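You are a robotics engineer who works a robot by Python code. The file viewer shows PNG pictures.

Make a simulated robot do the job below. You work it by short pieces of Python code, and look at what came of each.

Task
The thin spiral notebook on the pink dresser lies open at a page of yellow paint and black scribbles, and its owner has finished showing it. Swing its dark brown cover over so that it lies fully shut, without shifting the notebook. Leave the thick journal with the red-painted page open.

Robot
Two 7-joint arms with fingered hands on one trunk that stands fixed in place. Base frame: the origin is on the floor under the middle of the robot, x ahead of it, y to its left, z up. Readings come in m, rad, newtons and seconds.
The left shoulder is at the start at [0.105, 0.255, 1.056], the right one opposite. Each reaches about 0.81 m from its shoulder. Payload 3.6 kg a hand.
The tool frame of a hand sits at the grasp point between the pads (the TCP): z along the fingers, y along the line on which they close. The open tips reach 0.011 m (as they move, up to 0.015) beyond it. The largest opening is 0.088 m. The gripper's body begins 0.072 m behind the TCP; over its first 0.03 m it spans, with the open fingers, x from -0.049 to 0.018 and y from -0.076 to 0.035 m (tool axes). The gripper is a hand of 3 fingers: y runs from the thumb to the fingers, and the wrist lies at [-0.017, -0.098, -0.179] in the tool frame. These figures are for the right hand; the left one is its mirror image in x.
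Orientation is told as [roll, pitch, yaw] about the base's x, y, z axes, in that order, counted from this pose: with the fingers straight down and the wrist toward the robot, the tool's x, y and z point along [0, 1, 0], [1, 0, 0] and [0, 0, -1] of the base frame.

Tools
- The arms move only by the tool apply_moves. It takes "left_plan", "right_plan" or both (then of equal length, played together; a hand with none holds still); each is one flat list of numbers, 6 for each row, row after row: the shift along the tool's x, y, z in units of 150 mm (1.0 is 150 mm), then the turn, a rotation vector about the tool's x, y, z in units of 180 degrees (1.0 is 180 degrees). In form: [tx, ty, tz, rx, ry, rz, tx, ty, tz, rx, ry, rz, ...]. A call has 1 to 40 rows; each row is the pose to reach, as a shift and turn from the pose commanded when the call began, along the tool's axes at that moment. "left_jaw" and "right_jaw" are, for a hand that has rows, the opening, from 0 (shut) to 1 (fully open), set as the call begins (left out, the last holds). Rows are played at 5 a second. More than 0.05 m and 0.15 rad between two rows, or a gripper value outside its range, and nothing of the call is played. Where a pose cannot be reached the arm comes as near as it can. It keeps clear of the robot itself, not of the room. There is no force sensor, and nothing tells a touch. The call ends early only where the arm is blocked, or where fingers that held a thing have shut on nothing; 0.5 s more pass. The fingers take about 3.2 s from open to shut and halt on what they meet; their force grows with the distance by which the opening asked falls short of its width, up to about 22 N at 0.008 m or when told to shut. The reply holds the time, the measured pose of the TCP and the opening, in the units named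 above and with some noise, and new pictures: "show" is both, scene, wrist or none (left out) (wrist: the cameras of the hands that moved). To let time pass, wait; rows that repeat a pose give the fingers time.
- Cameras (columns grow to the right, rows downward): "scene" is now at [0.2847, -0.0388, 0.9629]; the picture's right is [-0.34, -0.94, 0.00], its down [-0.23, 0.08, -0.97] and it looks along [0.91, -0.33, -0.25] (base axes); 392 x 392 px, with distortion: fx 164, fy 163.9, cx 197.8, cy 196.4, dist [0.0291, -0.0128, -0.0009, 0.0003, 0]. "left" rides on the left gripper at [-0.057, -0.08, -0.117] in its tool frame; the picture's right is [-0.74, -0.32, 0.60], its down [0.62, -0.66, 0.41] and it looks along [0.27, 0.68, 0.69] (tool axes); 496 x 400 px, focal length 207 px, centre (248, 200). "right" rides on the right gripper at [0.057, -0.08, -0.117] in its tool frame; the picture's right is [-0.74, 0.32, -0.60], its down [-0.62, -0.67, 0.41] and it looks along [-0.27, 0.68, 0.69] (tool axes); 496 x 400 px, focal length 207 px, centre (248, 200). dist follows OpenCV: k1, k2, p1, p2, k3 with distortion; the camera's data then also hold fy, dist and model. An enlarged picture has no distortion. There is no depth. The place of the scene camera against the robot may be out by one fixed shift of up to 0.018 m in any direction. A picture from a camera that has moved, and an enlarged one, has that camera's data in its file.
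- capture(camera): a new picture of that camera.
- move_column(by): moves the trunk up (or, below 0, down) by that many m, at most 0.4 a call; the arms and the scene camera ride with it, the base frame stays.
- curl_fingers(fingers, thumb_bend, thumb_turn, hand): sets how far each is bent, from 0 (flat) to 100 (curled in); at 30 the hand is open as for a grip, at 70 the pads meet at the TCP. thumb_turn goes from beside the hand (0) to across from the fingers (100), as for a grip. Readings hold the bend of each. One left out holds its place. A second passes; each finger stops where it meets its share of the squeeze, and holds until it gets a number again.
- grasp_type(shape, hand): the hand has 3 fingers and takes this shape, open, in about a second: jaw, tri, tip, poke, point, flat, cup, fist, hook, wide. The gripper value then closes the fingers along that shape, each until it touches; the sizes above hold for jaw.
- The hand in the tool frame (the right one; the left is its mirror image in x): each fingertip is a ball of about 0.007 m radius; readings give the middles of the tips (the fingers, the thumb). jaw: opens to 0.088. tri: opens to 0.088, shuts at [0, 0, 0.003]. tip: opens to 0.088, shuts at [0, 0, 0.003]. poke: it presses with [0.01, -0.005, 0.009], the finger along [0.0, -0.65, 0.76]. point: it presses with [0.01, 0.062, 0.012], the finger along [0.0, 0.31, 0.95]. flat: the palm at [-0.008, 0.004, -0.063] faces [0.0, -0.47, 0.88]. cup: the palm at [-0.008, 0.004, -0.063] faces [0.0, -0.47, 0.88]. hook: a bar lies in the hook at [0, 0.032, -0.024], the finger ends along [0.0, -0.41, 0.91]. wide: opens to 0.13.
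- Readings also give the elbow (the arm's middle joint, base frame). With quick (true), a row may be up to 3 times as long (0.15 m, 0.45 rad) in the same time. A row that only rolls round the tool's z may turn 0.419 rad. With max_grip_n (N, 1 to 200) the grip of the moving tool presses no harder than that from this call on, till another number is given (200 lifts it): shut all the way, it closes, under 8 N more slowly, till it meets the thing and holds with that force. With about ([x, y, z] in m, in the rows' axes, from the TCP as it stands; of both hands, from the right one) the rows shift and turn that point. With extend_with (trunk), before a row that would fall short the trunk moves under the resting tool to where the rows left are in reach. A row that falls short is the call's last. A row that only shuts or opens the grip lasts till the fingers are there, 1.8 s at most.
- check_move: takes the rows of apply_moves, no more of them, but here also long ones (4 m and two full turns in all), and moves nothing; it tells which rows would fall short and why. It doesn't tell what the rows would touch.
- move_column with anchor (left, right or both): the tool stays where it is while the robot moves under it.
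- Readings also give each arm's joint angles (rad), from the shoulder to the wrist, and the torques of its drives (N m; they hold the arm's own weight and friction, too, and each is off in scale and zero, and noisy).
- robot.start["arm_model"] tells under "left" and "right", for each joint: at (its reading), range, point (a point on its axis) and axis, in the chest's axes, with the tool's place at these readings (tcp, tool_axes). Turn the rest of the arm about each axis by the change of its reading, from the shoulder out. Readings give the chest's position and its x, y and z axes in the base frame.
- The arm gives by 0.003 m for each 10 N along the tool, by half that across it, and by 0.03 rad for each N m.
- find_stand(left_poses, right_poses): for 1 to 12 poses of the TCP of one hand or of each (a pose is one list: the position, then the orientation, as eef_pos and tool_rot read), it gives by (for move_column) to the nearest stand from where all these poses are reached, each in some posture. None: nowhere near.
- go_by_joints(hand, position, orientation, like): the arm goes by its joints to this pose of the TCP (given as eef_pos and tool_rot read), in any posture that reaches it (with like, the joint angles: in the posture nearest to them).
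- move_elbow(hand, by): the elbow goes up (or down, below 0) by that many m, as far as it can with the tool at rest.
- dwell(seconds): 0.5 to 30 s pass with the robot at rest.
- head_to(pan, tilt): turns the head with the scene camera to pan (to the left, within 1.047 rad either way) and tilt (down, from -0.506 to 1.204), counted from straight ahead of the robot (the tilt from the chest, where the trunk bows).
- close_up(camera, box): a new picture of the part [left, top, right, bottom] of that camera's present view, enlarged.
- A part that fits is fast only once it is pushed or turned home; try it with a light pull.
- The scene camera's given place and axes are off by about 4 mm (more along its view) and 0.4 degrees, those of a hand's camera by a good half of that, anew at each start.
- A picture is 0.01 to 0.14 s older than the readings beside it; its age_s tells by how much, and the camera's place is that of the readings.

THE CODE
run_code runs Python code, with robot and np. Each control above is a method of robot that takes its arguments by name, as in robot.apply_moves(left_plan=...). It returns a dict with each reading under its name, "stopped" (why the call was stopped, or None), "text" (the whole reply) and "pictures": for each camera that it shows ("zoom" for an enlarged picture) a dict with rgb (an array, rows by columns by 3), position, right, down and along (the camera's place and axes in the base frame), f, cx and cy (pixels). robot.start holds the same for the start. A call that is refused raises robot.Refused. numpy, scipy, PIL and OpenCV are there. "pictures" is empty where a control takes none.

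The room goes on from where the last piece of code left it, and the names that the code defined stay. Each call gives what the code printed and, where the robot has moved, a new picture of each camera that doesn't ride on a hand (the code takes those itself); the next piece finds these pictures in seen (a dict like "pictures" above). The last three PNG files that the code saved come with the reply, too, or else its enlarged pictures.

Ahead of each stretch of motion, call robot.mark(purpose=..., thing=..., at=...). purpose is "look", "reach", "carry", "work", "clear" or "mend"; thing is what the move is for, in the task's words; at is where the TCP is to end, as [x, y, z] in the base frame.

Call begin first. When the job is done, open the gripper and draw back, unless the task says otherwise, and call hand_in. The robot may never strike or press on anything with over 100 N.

Request:
begin()

```text
The code runs in /workdir/runs/start0.
t: 0.0
left_eef_pos: [0.5017, 0.0419, 1.096]
left_tool_rot: [0.001, 0.001, 0.0]
left_grip_width: 0.0878
left_shape: jaw
left_bend: [30.0, 30.0, 97.0]
left_fingertips: [[-0.0106, 0.0505, 0.0029], [0.0101, 0.0506, 0.0025], [-0.0002, -0.0505, 0.0007]]
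left_joint angles: [2.009, 0.267, -1.063, 1.813, 1.218, -2.016, 1.358]
left_joint torques: [13.44, -0.08, 5.52, -1.48, -0.57, 0.15, 0.02]
left_elbow: [0.4008, 0.3132, 1.1372]
right_eef_pos: [0.4411, -0.3382, 1.1087]
right_tool_rot: [0.0, 0.002, 0.0]
right_grip_width: 0.0878
right_shape: jaw
right_bend: [30.0, 30.0, 97.0]
right_fingertips: [[0.0102, 0.0511, 0.0029], [-0.0104, 0.051, 0.0028], [0.0005, -0.0511, 0.0005]]
right_joint angles: [1.754, 1.121, -0.579, 2.119, -1.641, 2.014, -2.304]
right_joint torques: [8.29, 0.67, 3.25, -1.39, -0.27, -0.37, 0.08]
right_elbow: [0.2564, -0.528, 1.0772]
trunk travel left (down, up): [-0.202, 0.555]
chest position: [0.0909, -0.0007, 1.0606]
chest axes: [[0.9742, 0.0, -0.2257], [0.0002, 1.0, 0.0009], [0.2257, -0.001, 0.9742]]
head pan, tilt: [-0.346, 0.246]
at 0 s; pictures: scene
```

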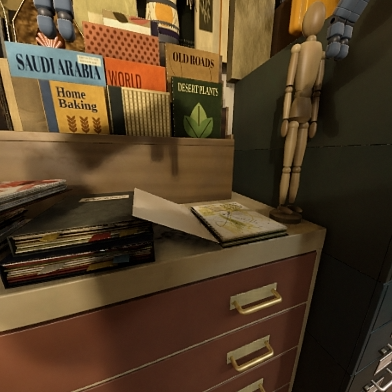

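```python
from PIL import Image
import json
print(robot.start.keys())
print(robot.start['text'])
print(robot.start['arm_model'])
def save(p,name,scale=1):
    im=Image.fromarray(p['rgb'])
    if scale!=1: im=im.resize((int(im.width*scale),int(im.height*scale)),Image.LANCZOS)
    im.save(name)
z=robot.close_up(camera='scene',box=[110,130,330,290])
print({k:v for k,v in z['pictures']['zoom'].items() if k!='rgb'}, z['pictures']['zoom']['rgb'].shape)
save(z['pictures']['zoom'],'z0.png',2)
l=robot.capture(camera='left'); r=robot.capture(camera='right')
save(l['pictures']['left'],'l0.png',2); save(r['pictures']['right'],'r0.png',2)
print({k:v for k,v in r['pictures']['right'].items() if k!='rgb'})
```

```text
dict_keys(['stopped', 'text', 't', 'left_eef_pos', 'left_tool_rot', 'left_grip_width', 'left_shape', 'left_bend', 'left_fingertips', 'left_joint angles', 'left_joint torques', 'left_elbow', 'right_eef_pos', 'right_tool_rot', 'right_grip_width', 'right_shape', 'right_bend', 'right_fingertips', 'right_joint angles', 'right_joint torques', 'right_elbow', 'trunk travel left (down, up)', 'chest position', 'chest axes', 'head pan, tilt', 'pictures', 'arm_model'])
t: 0.0
left_eef_pos: [0.5017, 0.0419, 1.096]
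left_tool_rot: [0.001, 0.001, 0.0]
left_grip_width: 0.0878
left_shape: jaw
left_bend: [30.0, 30.0, 97.0]
left_fingertips: [[-0.0106, 0.0505, 0.0029], [0.0101, 0.0506, 0.0025], [-0.0002, -0.0505, 0.0007]]
left_joint angles: [2.009, 0.267, -1.063, 1.813, 1.218, -2.016, 1.358]
left_joint torques: [13.44, -0.08, 5.52, -1.48, -0.57, 0.15, 0.02]
left_elbow: [0.4008, 0.3132, 1.1372]
right_eef_pos: [0.4411, -0.3382, 1.1087]
right_tool_rot: [0.0, 0.002, 0.0]
right_grip_width: 0.0878
right_shape: jaw
right_bend: [30.0, 30.0, 97.0]
right_fingertips: [[0.0102, 0.0511, 0.0029], [-0.0104, 0.051, 0.0028], [0.0005, -0.0511, 0.0005]]
right_joint angles: [1.754, 1.121, -0.579, 2.119, -1.641, 2.014, -2.304]
right_joint torques: [8.29, 0.67, 3.25, -1.39, -0.27, -0.37, 0.08]
right_elbow: [0.2564, -0.528, 1.0772]
trunk travel left (down, up): [-0.202, 0.555]
chest position: [0.0909, -0.0007, 1.0606]
chest axes: [[0.9742, 0.0, -0.2257], [0.0002, 1.0, 0.0009], [0.2257, -0.001, 0.9742]]
head pan, tilt: [-0.346, 0.246]
{'left': {'at': [2.00905, 0.26704, -1.0636, 1.8141, 1.21876, -2.01673, 1.35769], 'range': [[-1.15192, 2.96706], [-0.40143, 2.56563], [-2.56563, 2.56563], [0.03491, 2.51327], [-2.86234, 2.86234], [-2.00713, 2.00713], [-3.00197, 3.00197]], 'point': [[0.0157, 0.1876, 0.0001], [0.0157, 0.2556, 0.0], [0.0973, 0.2803, 0.0386], [0.2877, 0.3134, 0.1444], [0.2931, 0.2337, 0.1989], [0.252, 0.0611, 0.2818], [0.2943, 0.0611, 0.2466]], 'axis': [[-0.0002, -1.0, 0.0009], [-0.428, 0.0009, 0.9038], [-0.8718, -0.264, -0.4126], [0.4898, -0.4693, -0.7347], [0.2097, 0.8814, -0.4232], [-0.6255, -0.2118, -0.7509], [-0.7685, 0.0008, 0.6399]], 'slides': [False, False, False, False, False, False, False], 'tcp': [0.3882, 0.0442, 0.1299], 'tool_axes': [[0.0004, 1.0, -0.0008], [0.9735, -0.0002, 0.2286], [0.2286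, -0.0008, -0.9735]]}, 'right': {'at': [1.75406, 1.12068, -0.57893, 2.11848, -1.64043, 2.01341, -2.30314], 'range': [[-1.15192, 2.96706], [-0.40143, 2.56563], [-2.56563, 2.56563], [0.03491, 2.51327], [-2.86234, 2.86234], [-2.00713, 2.00713], [-3.00197, 3.00197]], 'point': [[0.0156, -0.1856, 0.0004], [0.0156, -0.2536, 0.0005], [0.0556, -0.3379, 0.0081], [0.1585, -0.5276, 0.0526], [0.1794, -0.4844, 0.1365], [0.1907, -0.3527, 0.281], [0.233, -0.3527, 0.2458]], 'axis': [[-0.0002, -1.0, 0.0009], [0.1861, -0.0009, -0.9825], [0.4272, -0.9004, 0.0818], [-0.8424, -0.3636, 0.3976], [0.0578, 0.6727, 0.7377], [-0.4758, 0.6681, -0.572], [0.7683, -0.0008, -0.6401]], 'slides': [False, False, False, False, False, False, False], 'tcp': [0.3269, -0.3361, 0.1291], 'tool_axes': [[0.0003, 1.0, -0.001], [0.9736, -0.0001, 0.2284], [0.2284, -0.001, -0.9736]]}}
{'position': array([ 0.2847, -0.0388,  0.9629]), 'right': array([-3.381e-01, -9.411e-01,  5.000e-04]), 'down': array([-0.2329,  0.0832, -0.9689]), 'along': array([ 0.9118, -0.3277, -0.2473]), 'f': 295.4, 'cx': 157.1, 'cy': 171.6, 'age_s': 0.052} (392, 392, 3)
{'position': array([ 0.3621, -0.2828,  1.2254]), 'right': array([ 0.3202, -0.7343,  0.5985]), 'down': array([-0.6662, -0.6237, -0.4088]), 'along': array([ 0.6735, -0.2678, -0.689 ]), 'f': 207.2, 'cx': 248.0, 'cy': 200.0, 'age_s': 0.032}
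at 0 s; pictures: z0.png, l0.png, r0.png
```

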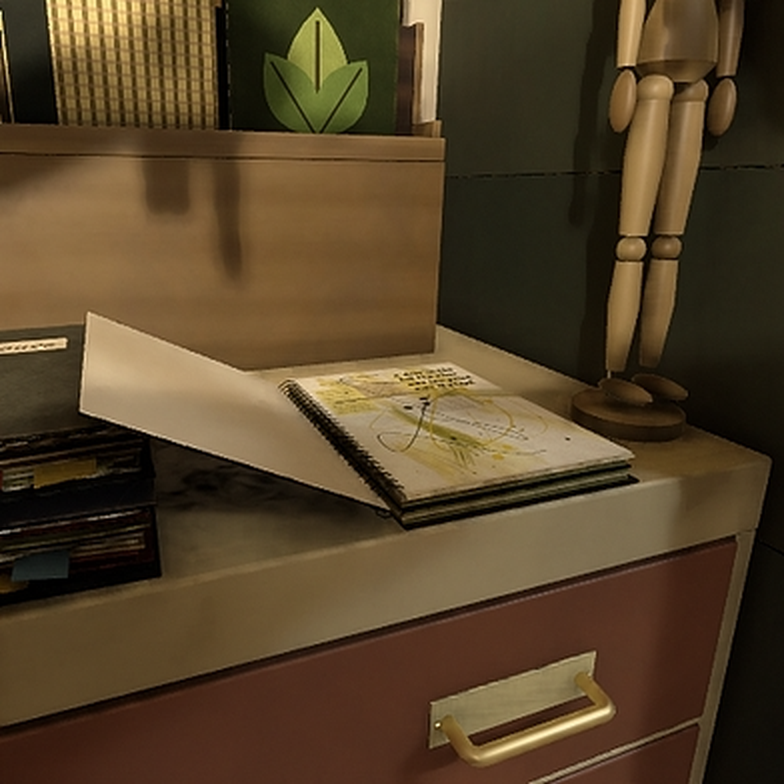

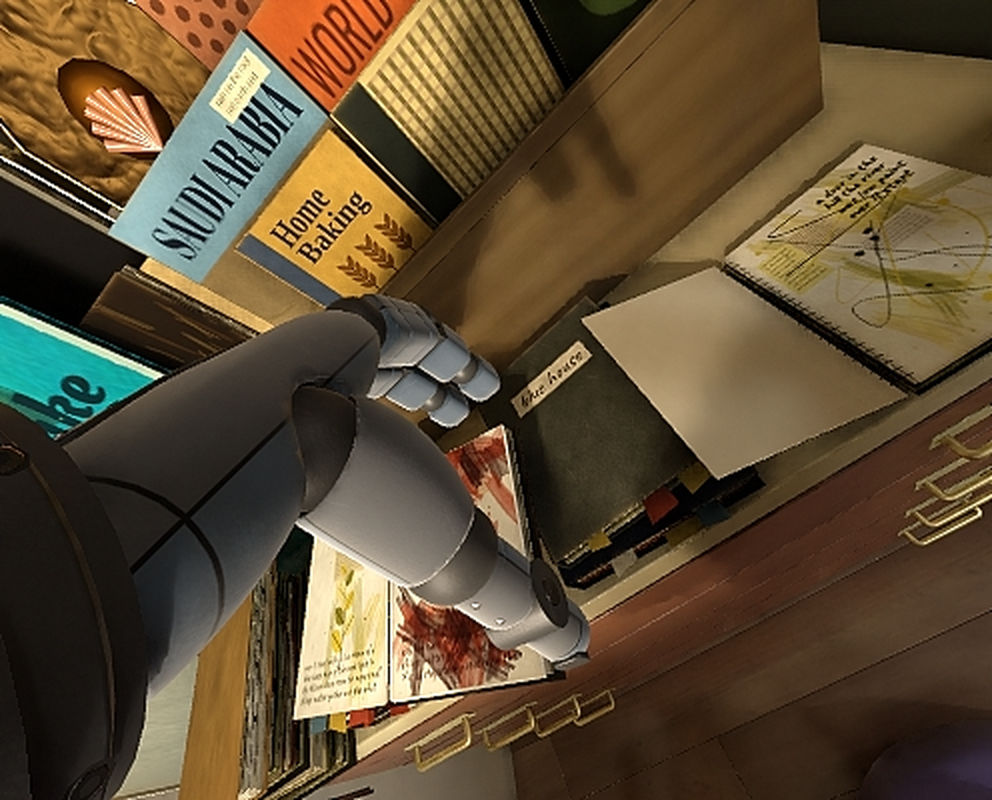

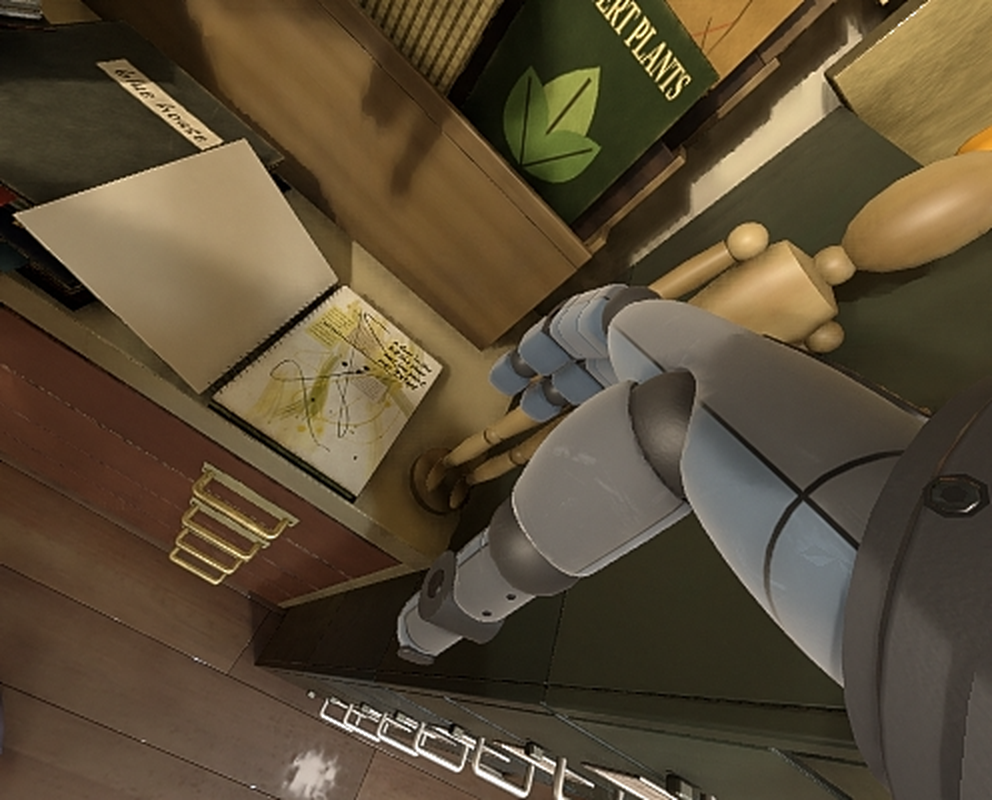

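```python
P={}
P['s0']=z['pictures']['zoom']; P['l0']=l['pictures']['left']; P['r0']=r['pictures']['right']
def cu(cam,box,name,scale=2):
    z=robot.close_up(camera=cam,box=box)['pictures']['zoom']
    P[name]=z; save(z,name+'.png',scale); print(name,z['rgb'].shape,{k:v for k,v in z.items() if k!='rgb'}); return z
cu('scene',[120,150,300,290],'s1',2.5)
cu('left',[270,50,496,270],'l1')
cu('right',[0,50,240,270],'r1')
def ray(p,u,v):
    d=np.array(p['along'])+np.array(p['right'])*(u-p['cx'])/p['f']+np.array(p['down'])*(v-p['cy'])/p.get('fy',p['f'])
    return np.array(p['position']),d/np.linalg.norm(d)
def tri(obs):
    A=np.zeros((3,3));b=np.zeros(3);rs=[]
    for n,u,v,s in obs:
        o,d=ray(P[n],(u+.5)/s-.5,(v+.5)/s-.5);M=np.eye(3)-np.outer(d,d);A+=M;b+=M@o;rs.append((o,M))
    x=np.linalg.solve(A,b)
    return x,[round(float(np.linalg.norm(M@(x-o)))*1000,1) for o,M in rs]
def proj(p,x):
    d=np.array(x)-p['position'];zz=d@p['along']
    return np.array([p['cx']+p['f']*(d@p['right'])/zz,p['cy']+p.get('fy',p['f'])*(d@p['down'])/zz])
np.set_printoptions(precision=4,suppress=True)
```

```text
s1 (392, 392, 3) {'position': array([ 0.2847, -0.0388,  0.9629]), 'right': array([-3.381e-01, -9.411e-01,  5.000e-04]), 'down': array([-0.2329,  0.0832, -0.9689]), 'along': array([ 0.9118, -0.3277, -0.2473]), 'f': 360.0, 'cx': 169.7, 'cy': 144.5, 'age_s': 0.052}
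l1 (400, 496, 3) {'position': array([ 0.4211, -0.015 ,  1.213 ]), 'right': array([-0.3178, -0.7338, -0.6004]), 'down': array([-0.666 ,  0.6235, -0.4096]), 'along': array([ 0.6749,  0.2697, -0.6869]), 'f': 376.7, 'cx': 45.1, 'cy': 272.7, 'age_s': 0.047}
r1 (400, 496, 3) {'position': array([ 0.3621, -0.2828,  1.2254]), 'right': array([ 0.3202, -0.7343,  0.5985]), 'down': array([-0.6662, -0.6237, -0.4088]), 'along': array([ 0.6735, -0.2678, -0.689 ]), 'f': 376.7, 'cx': 450.9, 'cy': 272.7, 'age_s': 0.032}
at 0 s; pictures: s1.png, l1.png, r1.png
```

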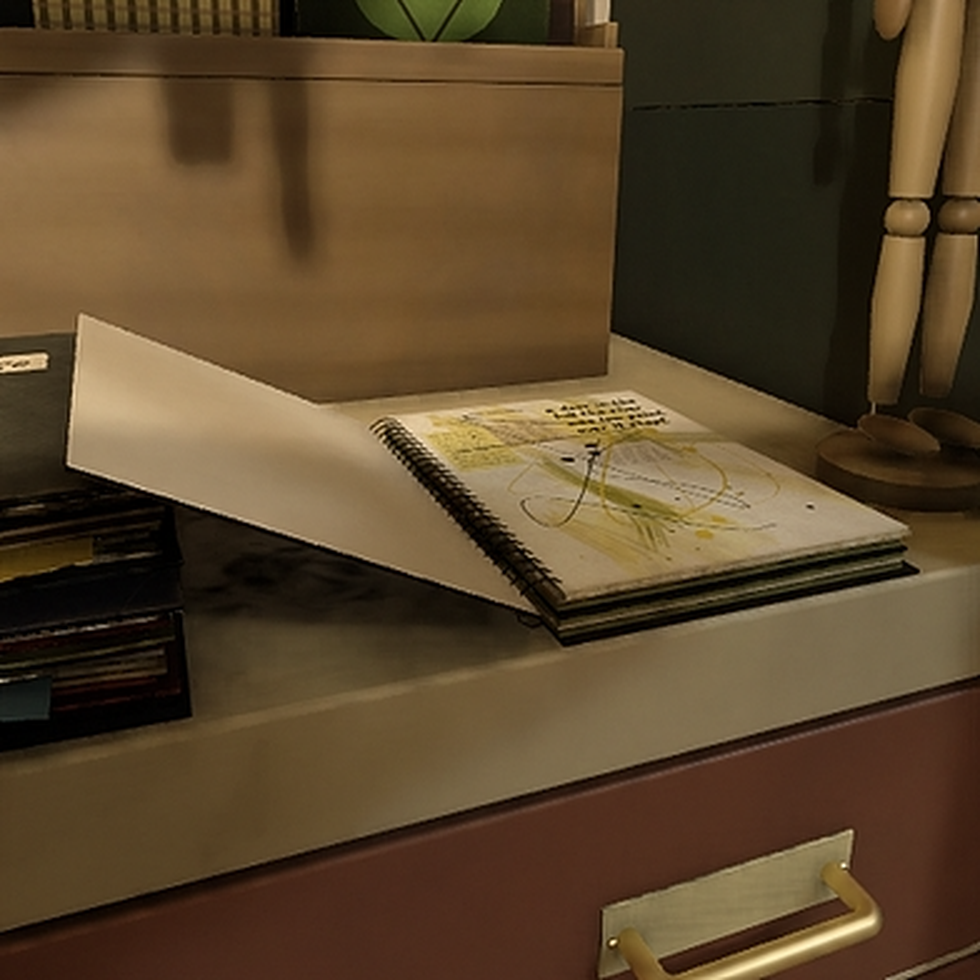

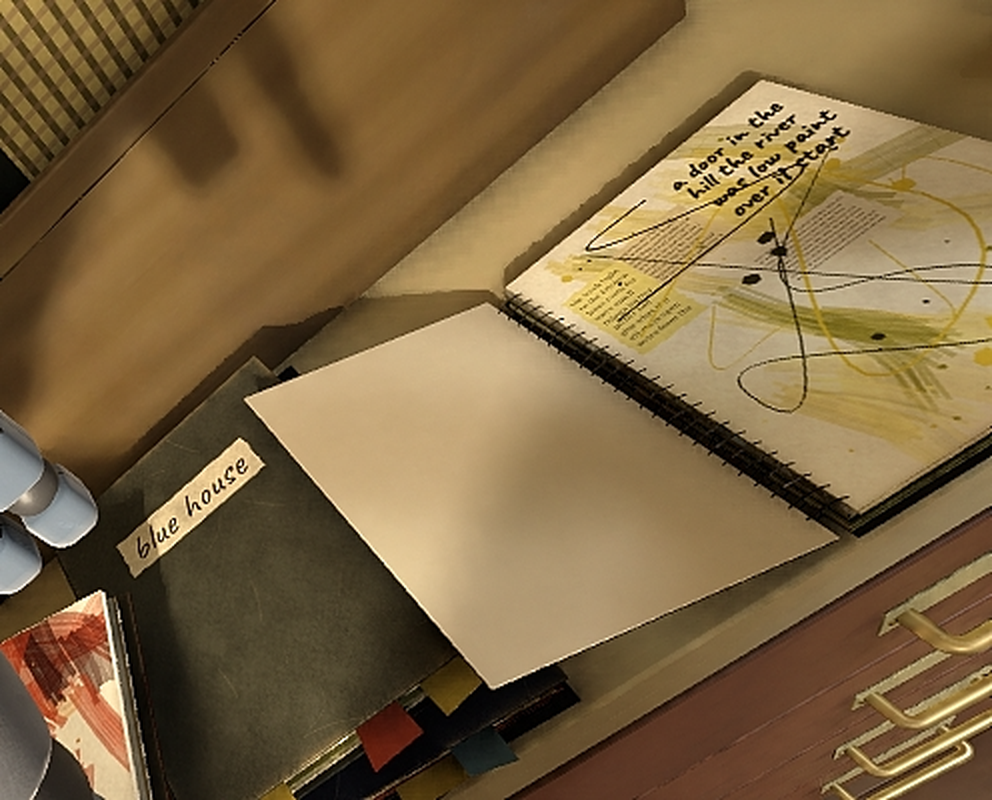

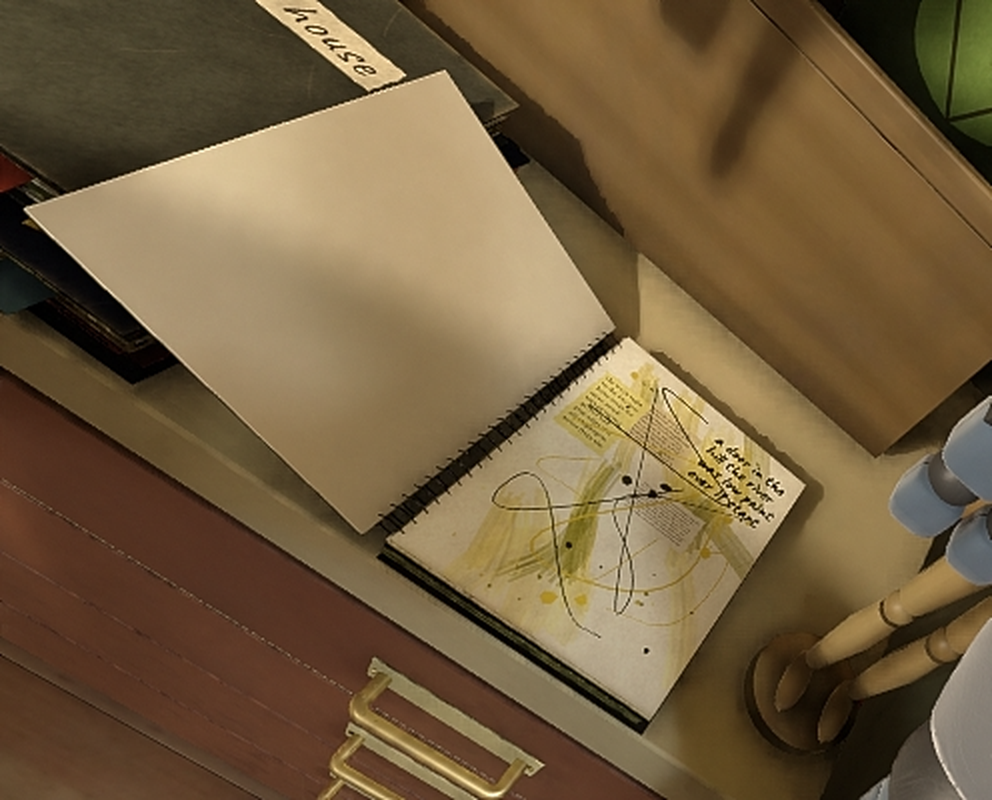

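```python
F={
'cov_near_free':[('s1',66,465,2.5),('l1',492,688,2),('r1',25,209,2)],
'cov_far_free':[('s1',80,314,2.5),('l1',244,399,2),('r1',445,70,2)],
'cov_near_hinge':[('l1',840,538,2),('r1',362,534,2)],
'cov_far_hinge':[('l1',488,303,2),('r1',615,329,2)],
'pg_near_sp':[('s1',565,598,2.5),('l1',857,513,2),('r1',386,540,2)],
'pg_far_sp':[('s1',388,416,2.5),('l1',506,289,2),('r1',630,338,2)],
'pg_far_out':[('s1',637,391,2.5),('l1',763,80,2),('r1',804,485,2)],
'pg_near_out':[('s1',909,527,2.5),('r1',648,720,2)],
'back_near_sp':[('s1',563,645,2.5),('l1',857,537,2),('r1',378,559,2)],
'back_near_out':[('s1',919,571,2.5),('r1',641,734,2)],
'dot':[('s1',637,507,2.5),('l1',879,337,2),('r1',569,545,2)],
'dot2':[('s1',568,460,2.5),('l1',751,279,2),('r1',627,480,2)],
'stack_top_far_r':[('l1',254,356,2),('r1',518,105,2)],
'stack_bot_near_r':[('s1',192,716,2.5),('l1',581,700,2),('r1',134,384,2)],
'shelf_bot_r':[('s1',608,374,2.5),('l1',686,18,2),('r1',878,456,2)],
'shelf_top_r':[('s1',622,48,2.5),('r0',592,260,2)],
'mann_base':[('s1',900,455,2.5),('r1',800,692,2)],
'mann_knee':[('s1',907,217,2.5),('r1',893,612,2)],
'plate_tl':[('s1',602,908,2.5),('l1',892,604,2),('r1',374,657,2)],
}
X={}
for k,o in F.items():
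    X[k],e=tri(o); s=''
    if len(o)==3: s=str(tri(o[1:]))
    print(k,X[k],e,s)
```

```text
cov_near_free [ 0.5415 -0.0217  0.8696] [3.9, 5.6, 4.1] (array([ 0.5465, -0.0162,  0.855 ]), [0.1, 0.1])
cov_far_free [ 0.7688 -0.022   0.8701] [4.6, 6.5, 4.1] (array([ 0.7835, -0.0155,  0.8547]), [0.9, 0.9])
cov_near_hinge [ 0.5458 -0.1743  0.7762] [0.1, 0.1] 
cov_far_hinge [ 0.7827 -0.1746  0.7747] [1.2, 1.2] 
pg_near_sp [ 0.5448 -0.185   0.7957] [3.8, 5.4, 4.1] (array([ 0.5493, -0.1852,  0.7802]), [0.6, 0.6])
pg_far_sp [ 0.766  -0.1866  0.7973] [4.7, 6.7, 4.8] (array([ 0.7809, -0.187 ,  0.7781]), [0.1, 0.1])
pg_far_out [ 0.7633 -0.3517  0.7986] [5.0, 6.6, 2.8] (array([ 0.7763, -0.3562,  0.7831]), [0.8, 0.8])
pg_near_out [ 0.5427 -0.3516  0.8007] [3.7, 3.7] 
back_near_sp [ 0.5423 -0.1845  0.7771] [4.5, 5.9, 5.3] (array([ 0.5471, -0.1852,  0.7579]), [0.5, 0.5])
back_near_out [ 0.5406 -0.3567  0.7812] [2.5, 2.5] 
dot [ 0.6037 -0.2533  0.7971] [3.8, 5.3, 4.0] (array([ 0.6102, -0.2559,  0.7815]), [0.1, 0.1])
dot2 [ 0.667  -0.2524  0.7972] [3.9, 5.5, 4.1] (array([ 0.6759, -0.2548,  0.7815]), [0.6, 0.6])
stack_top_far_r [ 0.8276 -0.0394  0.8364] [1.2, 1.2] 
stack_bot_near_r [ 0.5457 -0.0511  0.7781] [4.3, 6.0, 4.5] (array([ 0.5506, -0.0463,  0.7596]), [0.1, 0.1])
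shelf_bot_r [ 0.8653 -0.3943  0.7794] [4.5, 6.9, 3.4] (array([ 0.8828, -0.4018,  0.7613]), [1.2, 1.2])
shelf_top_r [ 0.8592 -0.3946  1.0176] [4.1, 4.1] 
mann_base [ 0.6175 -0.4266  0.7978] [3.5, 3.5] 
mann_knee [ 0.6188 -0.4111  0.9219] [3.4, 3.4] 
plate_tl [ 0.5358 -0.2054  0.6605] [2.9, 2.5, 4.7] (array([ 0.5374, -0.2066,  0.649 ]), [2.3, 2.3])
at 0 s; pictures: none, as the robot has not moved
```

```python
from scipy.optimize import least_squares
from scipy.spatial.transform import Rotation as Rot
keys=list(F)
def camadj(p,dp,dr):
    q=dict(p);R=Rot.from_rotvec(dr).as_matrix()
    q['position']=np.array(p['position'])+dp
    for a in('right','down','along'): q[a]=R@np.array(p[a])
    return q
def res(v):
    c={'s':v[0:6],'l':v[6:12],'r':v[12:18]};out=[]
    for i,k in enumerate(keys):
        x=v[18+3*i:21+3*i]
        for n,u,w,s in F[k]:
            q=camadj(P[n],c[n[0]][:3],c[n[0]][3:])
            out+=list((proj(q,x)-np.array([(u+.5)/s-.5,(w+.5)/s-.5]))/0.7)
    out+=list(v[0:3]/0.012)+list(v[3:6]/0.007)+list(v[6:9]/0.0025)+list(v[9:12]/0.004)+list(v[12:15]/0.0025)+list(v[15:18]/0.004)
    return np.array(out)
v0=np.concatenate([np.zeros(18)]+[X[k] for k in keys])
sol=least_squares(res,v0,loss='soft_l1');v=sol.x
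print(v[:18].reshape(3,6),np.sqrt(np.mean(sol.fun**2)))
CAL={'s':v[0:6],'l':v[6:12],'r':v[12:18]}
for i,k in enumerate(keys): X[k]=v[18+3*i:21+3*i];print(k,X[k])
cu('scene',[0,150,180,330],'s2',2.5)
cu('scene',[200,0,392,240],'s3',2.5)
cu('scene',[115,195,185,275],'s4',2.5)
```

```text
[[-0.0084  0.0054 -0.0092  0.0029  0.0015  0.0035]
 [-0.0002 -0.0007 -0.001  -0.0003 -0.0011 -0.0025]
 [ 0.0005  0.0004  0.0014  0.0001  0.0003  0.001 ]] 0.9395280544375961
cov_near_free [ 0.5453 -0.0172  0.8587]
cov_far_free [ 0.7788 -0.0174  0.8596]
cov_near_hinge [ 0.5449 -0.1741  0.7794]
cov_far_hinge [ 0.779  -0.1746  0.7795]
pg_near_sp [ 0.5485 -0.1852  0.7825]
pg_far_sp [ 0.776  -0.1867  0.7845]
pg_far_out [ 0.7739 -0.356   0.7855]
pg_near_out [ 0.548  -0.3552  0.7847]
back_near_sp [ 0.546  -0.1846  0.7633]
back_near_out [ 0.5455 -0.3607  0.7641]
dot [ 0.6088 -0.2555  0.7842]
dot2 [ 0.674  -0.2544  0.7845]
stack_top_far_r [ 0.8226 -0.0409  0.8413]
stack_bot_near_r [ 0.5494 -0.0472  0.764 ]
shelf_bot_r [ 0.8769 -0.3997  0.766 ]
shelf_top_r [ 0.8765 -0.399   1.0105]
mann_base [ 0.6261 -0.4334  0.781 ]
mann_knee [ 0.6272 -0.4173  0.9104]
plate_tl [ 0.5372 -0.2052  0.6433]
s2 (392, 392, 3) {'position': array([ 0.2847, -0.0388,  0.9629]), 'right': array([-0.3381, -0.9411,  0.0005]), 'down': array([-0.2329,  0.0832, -0.9689]), 'along': array([ 0.9118, -0.3277, -0.2473]), 'f': 357.1, 'cx': 430.1, 'cy': 100.6, 'age_s': 0.052}
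s3 (392, 392, 3) {'position': array([ 0.2847, -0.0388,  0.9629]), 'right': array([-0.3381, -0.9411,  0.0005]), 'down': array([-0.2329,  0.0832, -0.9689]), 'along': array([ 0.9118, -0.3277, -0.2473]), 'f': 263.1, 'cx': 61.0, 'cy': 322.0, 'age_s': 0.052}
s4 (392, 392, 3) {'position': array([ 0.2847, -0.0388,  0.9629]), 'right': array([-0.3381, -0.9411,  0.0005]), 'down': array([-0.2329,  0.0832, -0.9689]), 'along': array([ 0.9118, -0.3277, -0.2473]), 'f': 806.3, 'cx': 429.7, 'cy': 7.0, 'age_s': 0.052}
at 0 s; pictures: s2.png, s3.png, s4.png
```

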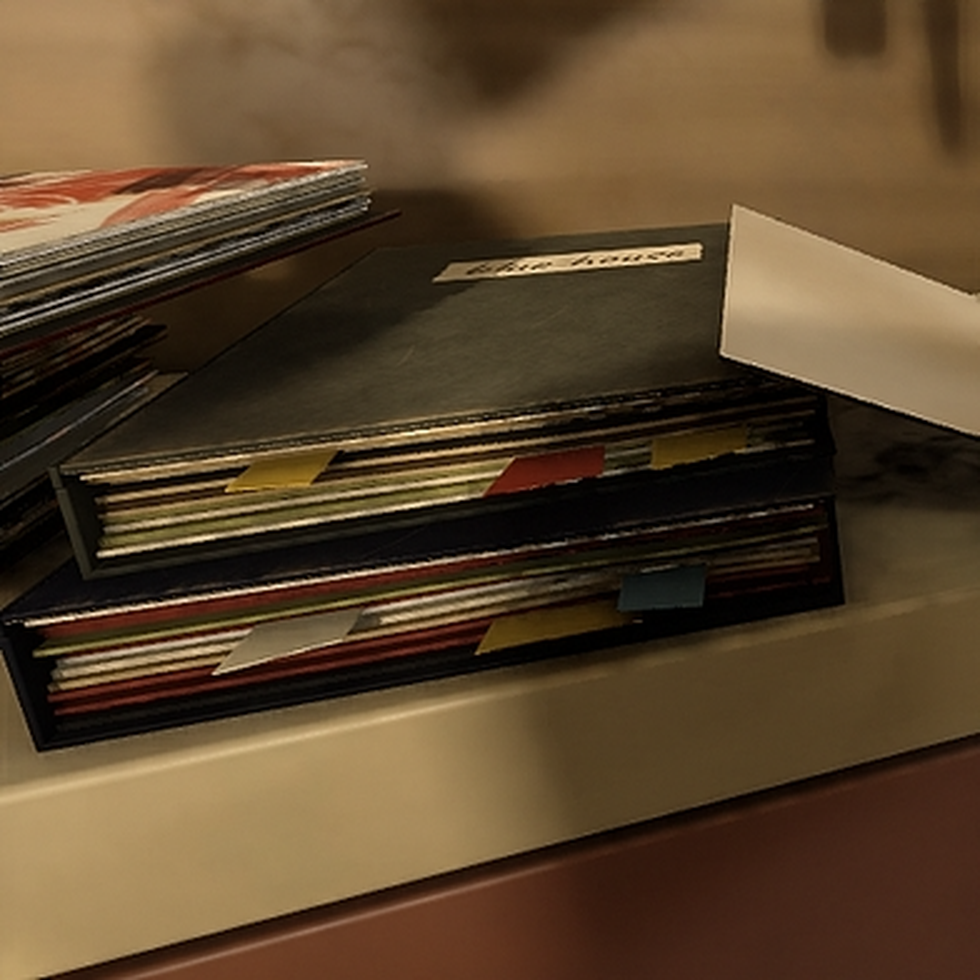

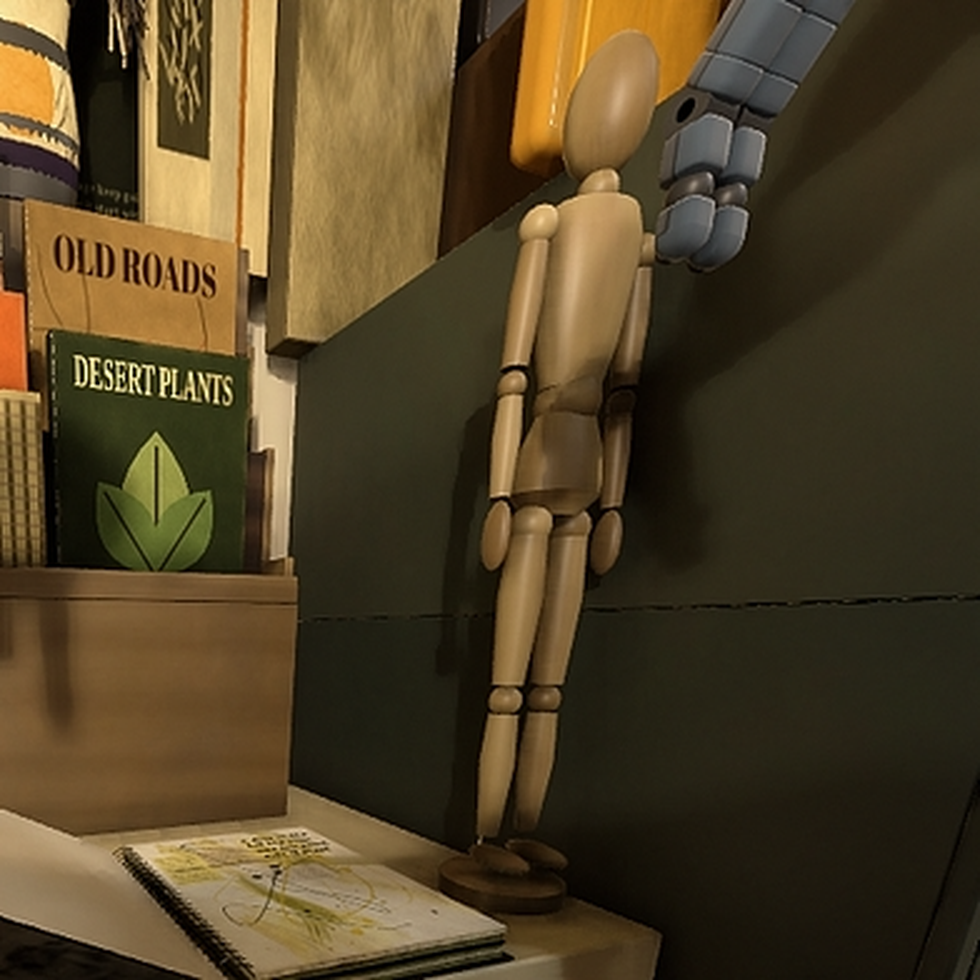

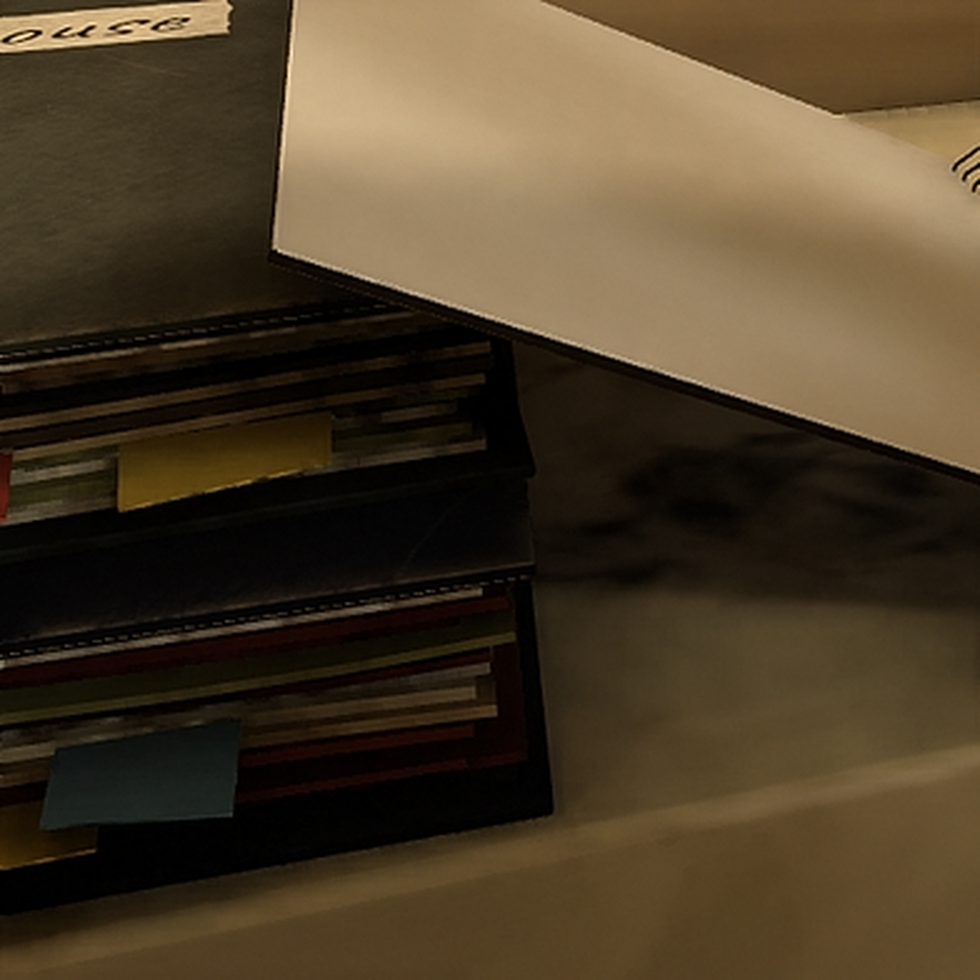

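```python
def cam(n): return camadj(P[n],CAL[n[0]][:3],CAL[n[0]][3:])
def onplane(n,u,v,s,ax,val):
    o,d=ray(cam(n),(u+.5)/s-.5,(v+.5)/s-.5);return o+d*(val-o[ax])/d[ax]
print('cab floor corner',onplane('r0',257,663,2,2,0))
print('dresser corner',onplane('s3',661,935,2.5,2,0.763),onplane('s1',300,718,2.5,2,0.763))
for yy in(-0.49,-0.51):
    print('cab edge',onplane('r0',840,712,2,1,yy),onplane('r0',550,695,2,1,yy))
print('top book near right',onplane('s4',512,345,2.5,1,-0.048),onplane('s4',534,472,2.5,2,0.802),onplane('s4',532,570,2.5,0,0.5494), onplane('s4',100,335,2.5,2,0.841))
print('tabs',onplane('s4',330,463,2.5,2,0.82),onplane('s4',235,817,2.5,2,0.78))
AM=robot.start['arm_model']
def fk(hand,q,st):
    m=AM[hand];R=np.eye(3);t=np.zeros(3);pts=[]
    for i in range(7):
        p=np.array(m['point'][i]);a=np.array(m['axis'][i]);a=a/np.linalg.norm(a)
        pts.append(R@p+t)
        Ri=Rot.from_rotvec(a*(q[i]-m['at'][i])).as_matrix()
        t=R@(p-Ri@p)+t;R=R@Ri
    C=np.array(st['chest axes']).T;c=np.array(st['chest position'])
    return C@(R@np.array(m['tcp'])+t)+c, C@R@np.array(m['tool_axes']).T,[C@p+c for p in pts]
st=robot.start
print(fk('right',st['right_joint angles'],st))
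R0=np.array([[0,1,0],[1,0,0],[0,0,-1.]]).T
def rpy2R(r): return Rot.from_euler('xyz',r).as_matrix()@R0
def R2rpy(R): return Rot.from_matrix(R@R0.T).as_euler('xyz')
H=np.array([-0.180,0.781])
def pose(th,r,tilt,lag=0,x=0.567,off=0.0055):
    t=np.radians(th);e=np.array([0,np.cos(t),np.sin(t)]);n=np.array([0,np.sin(t),-np.cos(t)])
    p=np.array([x,H[0],H[1]])+r*e+off*n
    t=np.radians(th+lag);n=np.array([0,np.sin(t),-np.cos(t)])
    a=np.radians(tilt);ex=np.array([1.,0,0])
    zz=ex*np.cos(a)-n*np.sin(a);yy=n*np.cos(a)+ex*np.sin(a)
    return p,np.column_stack([np.cross(yy,zz),yy,zz])
def ik(hand,p,R,q0,st,w=0.003):
    rg=np.array(AM[hand]['range'])
    def f(q):
        pp,RR,_=fk(hand,q,st)
        return np.concatenate([pp-p,0.2*Rot.from_matrix(RR@R.T).as_rotvec(),w*(q-q0)])
    s=least_squares(f,np.clip(q0,rg[:,0]+1e-3,rg[:,1]-1e-3),bounds=(rg[:,0],rg[:,1]))
    return s.x,np.linalg.norm(s.fun[:6])
def rows(p0,Rr0,poses):
    out=[]
    for p,R in poses:
        out+=list(Rr0.T@(p-p0)/0.15)+list(Rot.from_matrix(Rr0.T@R).as_rotvec()/np.pi)
    return [float(a) for a in out]
from scipy.spatial.transform import Slerp
p0=np.array(st['right_eef_pos']);Rr0=rpy2R(st['right_tool_rot'])
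pg,Rg=pose(27,0.105,10,10,x=0.51)
print(pg,Rg,np.degrees(Rot.from_matrix(Rr0.T@Rg).magnitude()))
sl=Slerp([0,1],Rot.from_matrix([Rr0,Rg]))
path=[(p0+(pg-p0)*s,sl(s).as_matrix()) for s in np.linspace(0,1,21)[1:]]
path+=[pose(th,0.105+0.04*s,10+15*s,10-10*s) for s,th in zip(np.linspace(0,1,12),np.linspace(27,170,12))]
q=np.array(st['right_joint angles'])
for p,R in path:
    q,e=ik('right',p,R,q,st);pts=fk('right',q,st)[2];print(q.round(2),round(e,4),pts[3].round(2),pts[5].round(2))
print(robot.check_move(right_plan=rows(p0,Rr0,path))['text'])
```

```text
cab floor corner [ 0.4255 -0.5083  0.    ]
dresser corner [ 0.5391 -0.4805  0.763 ] [ 0.5375 -0.0814  0.763 ]
cab edge [ 0.4304 -0.49    1.1496] [ 0.425  -0.49    0.9942]
cab edge [ 0.4369 -0.51    1.1421] [ 0.431  -0.51    0.9718]
top book near right [ 0.5789 -0.048   0.8267] [ 0.5847 -0.0502  0.802 ] [ 0.5494 -0.0469  0.8041] [0.568  0.0075 0.841 ]
tabs [ 0.5608 -0.0209  0.82  ] [ 0.5396 -0.0052  0.78  ]
(array([ 0.4384, -0.3371,  1.1122]), array([[ 0.0003,  1.    ,  0.0028],
       [ 1.    , -0.0003, -0.0014],
       [-0.0016,  0.0028, -1.    ]]), [array([ 0.1062, -0.1863,  1.0573]), array([ 0.1062, -0.2543,  1.0573]), array([ 0.1468, -0.3386,  1.0556]), array([ 0.257 , -0.5284,  1.0756]), array([ 0.2963, -0.4853,  1.1526]), array([ 0.3399, -0.3536,  1.2909]), array([ 0.3732, -0.3537,  1.2471])])
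[ 0.51   -0.0839  0.8238] [[ 0.      0.1736  0.9848]
 [-0.7986  0.5927 -0.1045]
 [-0.6018 -0.7865  0.1387]] 151.8885603978466
[ 1.73  1.1  -0.62  2.18 -1.7   1.99 -2.37] 0.0 [ 0.26 -0.52  1.07] [ 0.34 -0.33  1.27]
[ 1.72  1.07 -0.65  2.25 -1.76  1.97 -2.43] 0.0 [ 0.27 -0.52  1.07] [ 0.34 -0.31  1.26]
[ 1.7   1.04 -0.7   2.31 -1.83  1.96 -2.49] 0.0 [ 0.28 -0.51  1.06] [ 0.34 -0.29  1.24]
[ 1.69  1.01 -0.76  2.36 -1.9   1.95 -2.54] 0.0 [ 0.29 -0.51  1.06] [ 0.34 -0.27  1.22]
[ 1.68  0.98 -0.82  2.41 -1.99  1.95 -2.6 ] 0.0 [ 0.3  -0.5   1.06] [ 0.33 -0.25  1.2 ]
[ 1.68  0.94 -0.89  2.46 -2.08  1.94 -2.66] 0.0 [ 0.31 -0.49  1.05] [ 0.33 -0.23  1.18]
[ 1.67  0.9  -0.97  2.5  -2.18  1.94 -2.73] 0.0 [ 0.32 -0.48  1.05] [ 0.33 -0.22  1.16]
[ 1.66  0.86 -1.05  2.51 -2.27  1.93 -2.8 ] 0.0026 [ 0.33 -0.47  1.04] [ 0.33 -0.2   1.14]
[ 1.65  0.81 -1.14  2.51 -2.37  1.93 -2.88] 0.0069 [ 0.34 -0.46  1.04] [ 0.33 -0.18  1.12]
[ 1.64  0.76 -1.24  2.51 -2.48  1.92 -2.95] 0.0096 [ 0.35 -0.45  1.03] [ 0.33 -0.17  1.1 ]
[ 1.67  0.73 -1.37  2.51 -2.58  1.89 -3.  ] 0.0105 [ 0.36 -0.44  1.03] [ 0.33 -0.16  1.07]
[ 1.76  0.7  -1.57  2.51 -2.65  1.83 -3.  ] 0.0094 [ 0.36 -0.43  1.05] [ 0.32 -0.15  1.05]
[ 1.83  0.65 -1.75  2.51 -2.74  1.78 -3.  ] 0.0062 [ 0.37 -0.42  1.06] [ 0.32 -0.14  1.03]
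[ 1.9   0.6  -1.91  2.51 -2.82  1.74 -3.  ] 0.001 [ 0.38 -0.41  1.08] [ 0.31 -0.14  1.  ]
[ 2.01  0.49 -2.11  2.49 -2.86  1.68 -2.95] 0.0001 [ 0.39 -0.38  1.1 ] [ 0.31 -0.13  0.98]
[ 2.16  0.3  -2.33  2.45 -2.86  1.62 -2.8 ] 0.0002 [ 0.4  -0.33  1.15] [ 0.31 -0.12  0.96]
[ 2.26  0.09 -2.5   2.41 -2.86  1.56 -2.66] 0.0001 [ 0.4  -0.27  1.18] [ 0.31 -0.12  0.94]
[ 2.26 -0.04 -2.57  2.36 -2.86  1.53 -2.66] 0.0035 [ 0.39 -0.23  1.18] [ 0.31 -0.11  0.92]
[ 2.22 -0.08 -2.57  2.31 -2.86  1.53 -2.78] 0.0101 [ 0.4  -0.21  1.16] [ 0.31 -0.1   0.91]
[ 2.17 -0.12 -2.57  2.25 -2.86  1.51 -2.9 ] 0.0167 [ 0.4  -0.2   1.15] [ 0.32 -0.09  0.9 ]
[ 2.18 -0.05 -2.57  2.08 -2.86  1.3  -2.99] 0.0222 [ 0.4  -0.22  1.15] [ 0.37 -0.08  0.9 ]
[ 2.26 -0.05 -2.57  2.13 -2.86  1.34 -2.76] 0.0342 [ 0.39 -0.22  1.18] [ 0.37 -0.09  0.92]
[ 2.33 -0.04 -2.57  2.19 -2.86  1.39 -2.54] 0.046 [ 0.39 -0.23  1.19] [ 0.37 -0.09  0.94]
[ 2.37 -0.01 -2.57  2.23 -2.86  1.46 -2.34] 0.0576 [ 0.38 -0.23  1.21] [ 0.36 -0.1   0.95]
[ 2.4   0.04 -2.57  2.27 -2.86  1.53 -2.14] 0.0691 [ 0.38 -0.25  1.21] [ 0.36 -0.11  0.96]
[ 2.41  0.1  -2.57  2.3  -2.86  1.61 -1.96] 0.0806 [ 0.38 -0.27  1.22] [ 0.36 -0.13  0.97]
[ 2.39  0.17 -2.57  2.32 -2.86  1.68 -1.78] 0.0922 [ 0.38 -0.29  1.21] [ 0.36 -0.14  0.97]
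[ 2.36  0.24 -2.57  2.32 -2.86  1.74 -1.6 ] 0.1035 [ 0.38 -0.31  1.2 ] [ 0.36 -0.15  0.96]
[ 2.31  0.3  -2.57  2.3  -2.86  1.81 -1.41] 0.1141 [ 0.38 -0.33  1.18] [ 0.37 -0.16  0.95]
[ 2.23  0.35 -2.57  2.26 -2.86  1.86 -1.2 ] 0.1234 [ 0.39 -0.35  1.16] [ 0.38 -0.17  0.93]
[ 2.14  0.38 -2.57  2.19 -2.86  1.91 -0.98] 0.1305 [ 0.39 -0.35  1.13] [ 0.39 -0.17  0.91]
[ 2.03  0.39 -2.57  2.11 -2.86  1.95 -0.74] 0.1348 [ 0.4  -0.36  1.1 ] [ 0.39 -0.18  0.88]
right hand would fall short: row 9, 10, 11, 12, 13, 14, 15, 16, 18, 19, 20, 21, 22, 23, 24, 25, 26, 27, 28, 29, 30, 31, 32 (row 9: joint 4 at its end (1 is at the shoulder); short by 0.019 m and 0.14 rad; another posture of the arm reaches the last pose; with extend_with the robot looks for a place from which the rows are in reach)
right fingertips at the last pose, as now bent (base frame): [[0.591, -0.303, 0.856], [0.591, -0.323, 0.859], [0.546, -0.329, 0.767]]
at 0 s; pictures: scene
```

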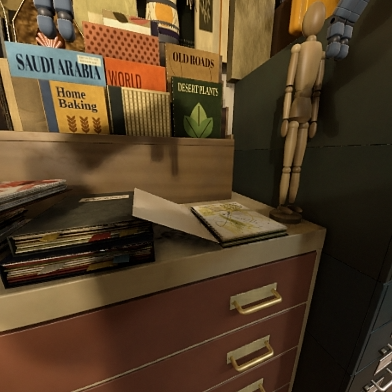

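```python
def pose2(th,r,tilt,lag=0,x=0.567,off=0.0055,fo=True,yaw=0):
    # fo: fingers on the outer side of the cover. yaw: lean of the tool in the cover plane (toward hinge positive)
    t=np.radians(th);e=np.array([0,np.cos(t),np.sin(t)]);n=np.array([0,np.sin(t),-np.cos(t)])
    p=np.array([x,H[0],H[1]])+r*e+off*n
    t=np.radians(th+lag);e=np.array([0,np.cos(t),np.sin(t)]);n=np.array([0,np.sin(t),-np.cos(t)])*(1 if fo else -1)
    a=np.radians(tilt);b=np.radians(yaw);ex=np.array([1.,0,0])*np.cos(b)-e*np.sin(b)
    zz=ex*np.cos(a)-n*np.sin(a);yy=n*np.cos(a)+ex*np.sin(a)
    return p,np.column_stack([np.cross(yy,zz),yy,zz])
hand='left'
p0=np.array(st[hand+'_eef_pos']);Rr0=rpy2R(st[hand+'_tool_rot'])
pg,Rg=pose2(27,0.105,20,10,x=0.51,fo=False)
sl=Slerp([0,1],Rot.from_matrix([Rr0,Rg]))
path=[(p0+(pg-p0)*s,sl(s).as_matrix()) for s in np.linspace(0,1,13)[1:]]
path+=[pose2(th,0.105+0.04*s,20-20*s,10-35*s,fo=False) for s,th in zip(np.linspace(0,1,12),np.linspace(27,170,12))]
q=np.array(st[hand+'_joint angles'])
for p,R in path:
    q,e=ik(hand,p,R,q,st);pts=fk(hand,q,st)[2];print(q.round(2),round(e,4),pts[3].round(2),pts[5].round(2))
print(robot.check_move(left_plan=rows(p0,Rr0,path))['text'])
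print(robot.find_stand(left_poses=[list(map(float,list(p)+list(R2rpy(R)))) for p,R in path[11::2]])['text'])
```

```text
[ 1.98  0.26 -1.14  1.89  1.11 -1.98  1.37] 0.0 [0.41 0.31 1.13] [0.39 0.04 1.24]
[ 1.97  0.24 -1.23  1.97  1.   -1.95  1.4 ] 0.0 [0.41 0.3  1.12] [0.37 0.03 1.21]
[ 1.95  0.22 -1.32  2.03  0.88 -1.94  1.42] 0.0 [0.41 0.29 1.11] [0.36 0.02 1.17]
[ 1.94  0.19 -1.43  2.08  0.75 -1.93  1.45] 0.0 [0.41 0.28 1.11] [0.35 0.   1.14]
[ 1.93  0.15 -1.55  2.1   0.61 -1.92  1.48] 0.0 [0.42 0.27 1.1 ] [ 0.34 -0.01  1.1 ]
[ 1.92  0.1  -1.67  2.1   0.48 -1.93  1.52] 0.0 [0.42 0.26 1.09] [ 0.33 -0.02  1.06]
[ 1.91  0.04 -1.79  2.09  0.35 -1.94  1.55] 0.0 [0.42 0.24 1.09] [ 0.32 -0.02  1.02]
[ 1.89 -0.03 -1.92  2.05  0.23 -1.95  1.58] 0.0 [0.42 0.22 1.08] [ 0.31 -0.03  0.98]
[ 1.87 -0.11 -2.04  1.99  0.13 -1.97  1.6 ] 0.0 [0.41 0.2  1.07] [ 0.31 -0.04  0.93]
[ 1.83 -0.18 -2.16  1.91  0.03 -1.99  1.62] 0.0 [0.41 0.17 1.05] [ 0.31 -0.04  0.89]
[ 1.78 -0.26 -2.27  1.8  -0.05 -2.    1.64] 0.0 [0.4  0.15 1.03] [ 0.31 -0.05  0.85]
[ 1.72 -0.33 -2.38  1.68 -0.12 -2.01  1.65] 0.0 [0.39 0.13 1.01] [ 0.31 -0.05  0.81]
[ 1.73 -0.29 -2.39  1.54 -0.13 -1.83  1.68] 0.0 [0.4  0.15 1.02] [ 0.37 -0.05  0.81]
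[ 1.83 -0.32 -2.4   1.59 -0.07 -1.78  1.54] 0.0 [0.4  0.14 1.05] [ 0.37 -0.05  0.83]
[ 1.92 -0.35 -2.39  1.62 -0.01 -1.7   1.4 ] 0.0 [0.39 0.13 1.07] [ 0.37 -0.06  0.86]
[ 2.01 -0.39 -2.37  1.61  0.06 -1.6   1.26] 0.0 [0.38 0.12 1.1 ] [ 0.37 -0.08  0.88]
[ 2.03 -0.4  -2.31  1.58  0.08 -1.49  1.05] 0.0 [0.38 0.11 1.1 ] [ 0.37 -0.09  0.9 ]
[ 2.   -0.4  -2.22  1.51  0.09 -1.37  0.79] 0.0 [0.38 0.11 1.1 ] [ 0.37 -0.12  0.92]
[ 1.9  -0.4  -2.1   1.41  0.08 -1.26  0.47] 0.0001 [0.38 0.11 1.07] [ 0.37 -0.14  0.93]
[ 1.69 -0.4  -1.9   1.27  0.01 -1.16  0.03] 0.0002 [0.38 0.11 1.02] [ 0.38 -0.17  0.94]
[ 1.38 -0.4  -1.58  1.18 -0.15 -1.05 -0.51] 0.0117 [0.36 0.11 0.95] [ 0.38 -0.18  0.94]
[ 1.37 -0.4  -1.57  1.16 -0.06 -0.98 -0.71] 0.0334 [0.36 0.11 0.94] [ 0.39 -0.18  0.93]
[ 1.34 -0.4  -1.57  1.12  0.01 -0.93 -0.9 ] 0.0542 [0.35 0.11 0.94] [ 0.39 -0.18  0.92]
[ 1.29 -0.4  -1.57  1.09  0.07 -0.91 -1.09] 0.0732 [0.35 0.11 0.92] [ 0.39 -0.18  0.9 ]
left hand would fall short: row 21, 22, 23, 24 (row 21: joint 2 at its end (1 is at the shoulder); short by 0.012 m and 0.07 rad; no clear posture reaches the last pose from here; with extend_with the robot looks for a place from which the rows are in reach)
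left fingertips at the last pose, as now bent (base frame): [[0.569, -0.342, 0.766], [0.569, -0.358, 0.777], [0.567, -0.291, 0.855]]
by: None
at 0 s; pictures: scene
```

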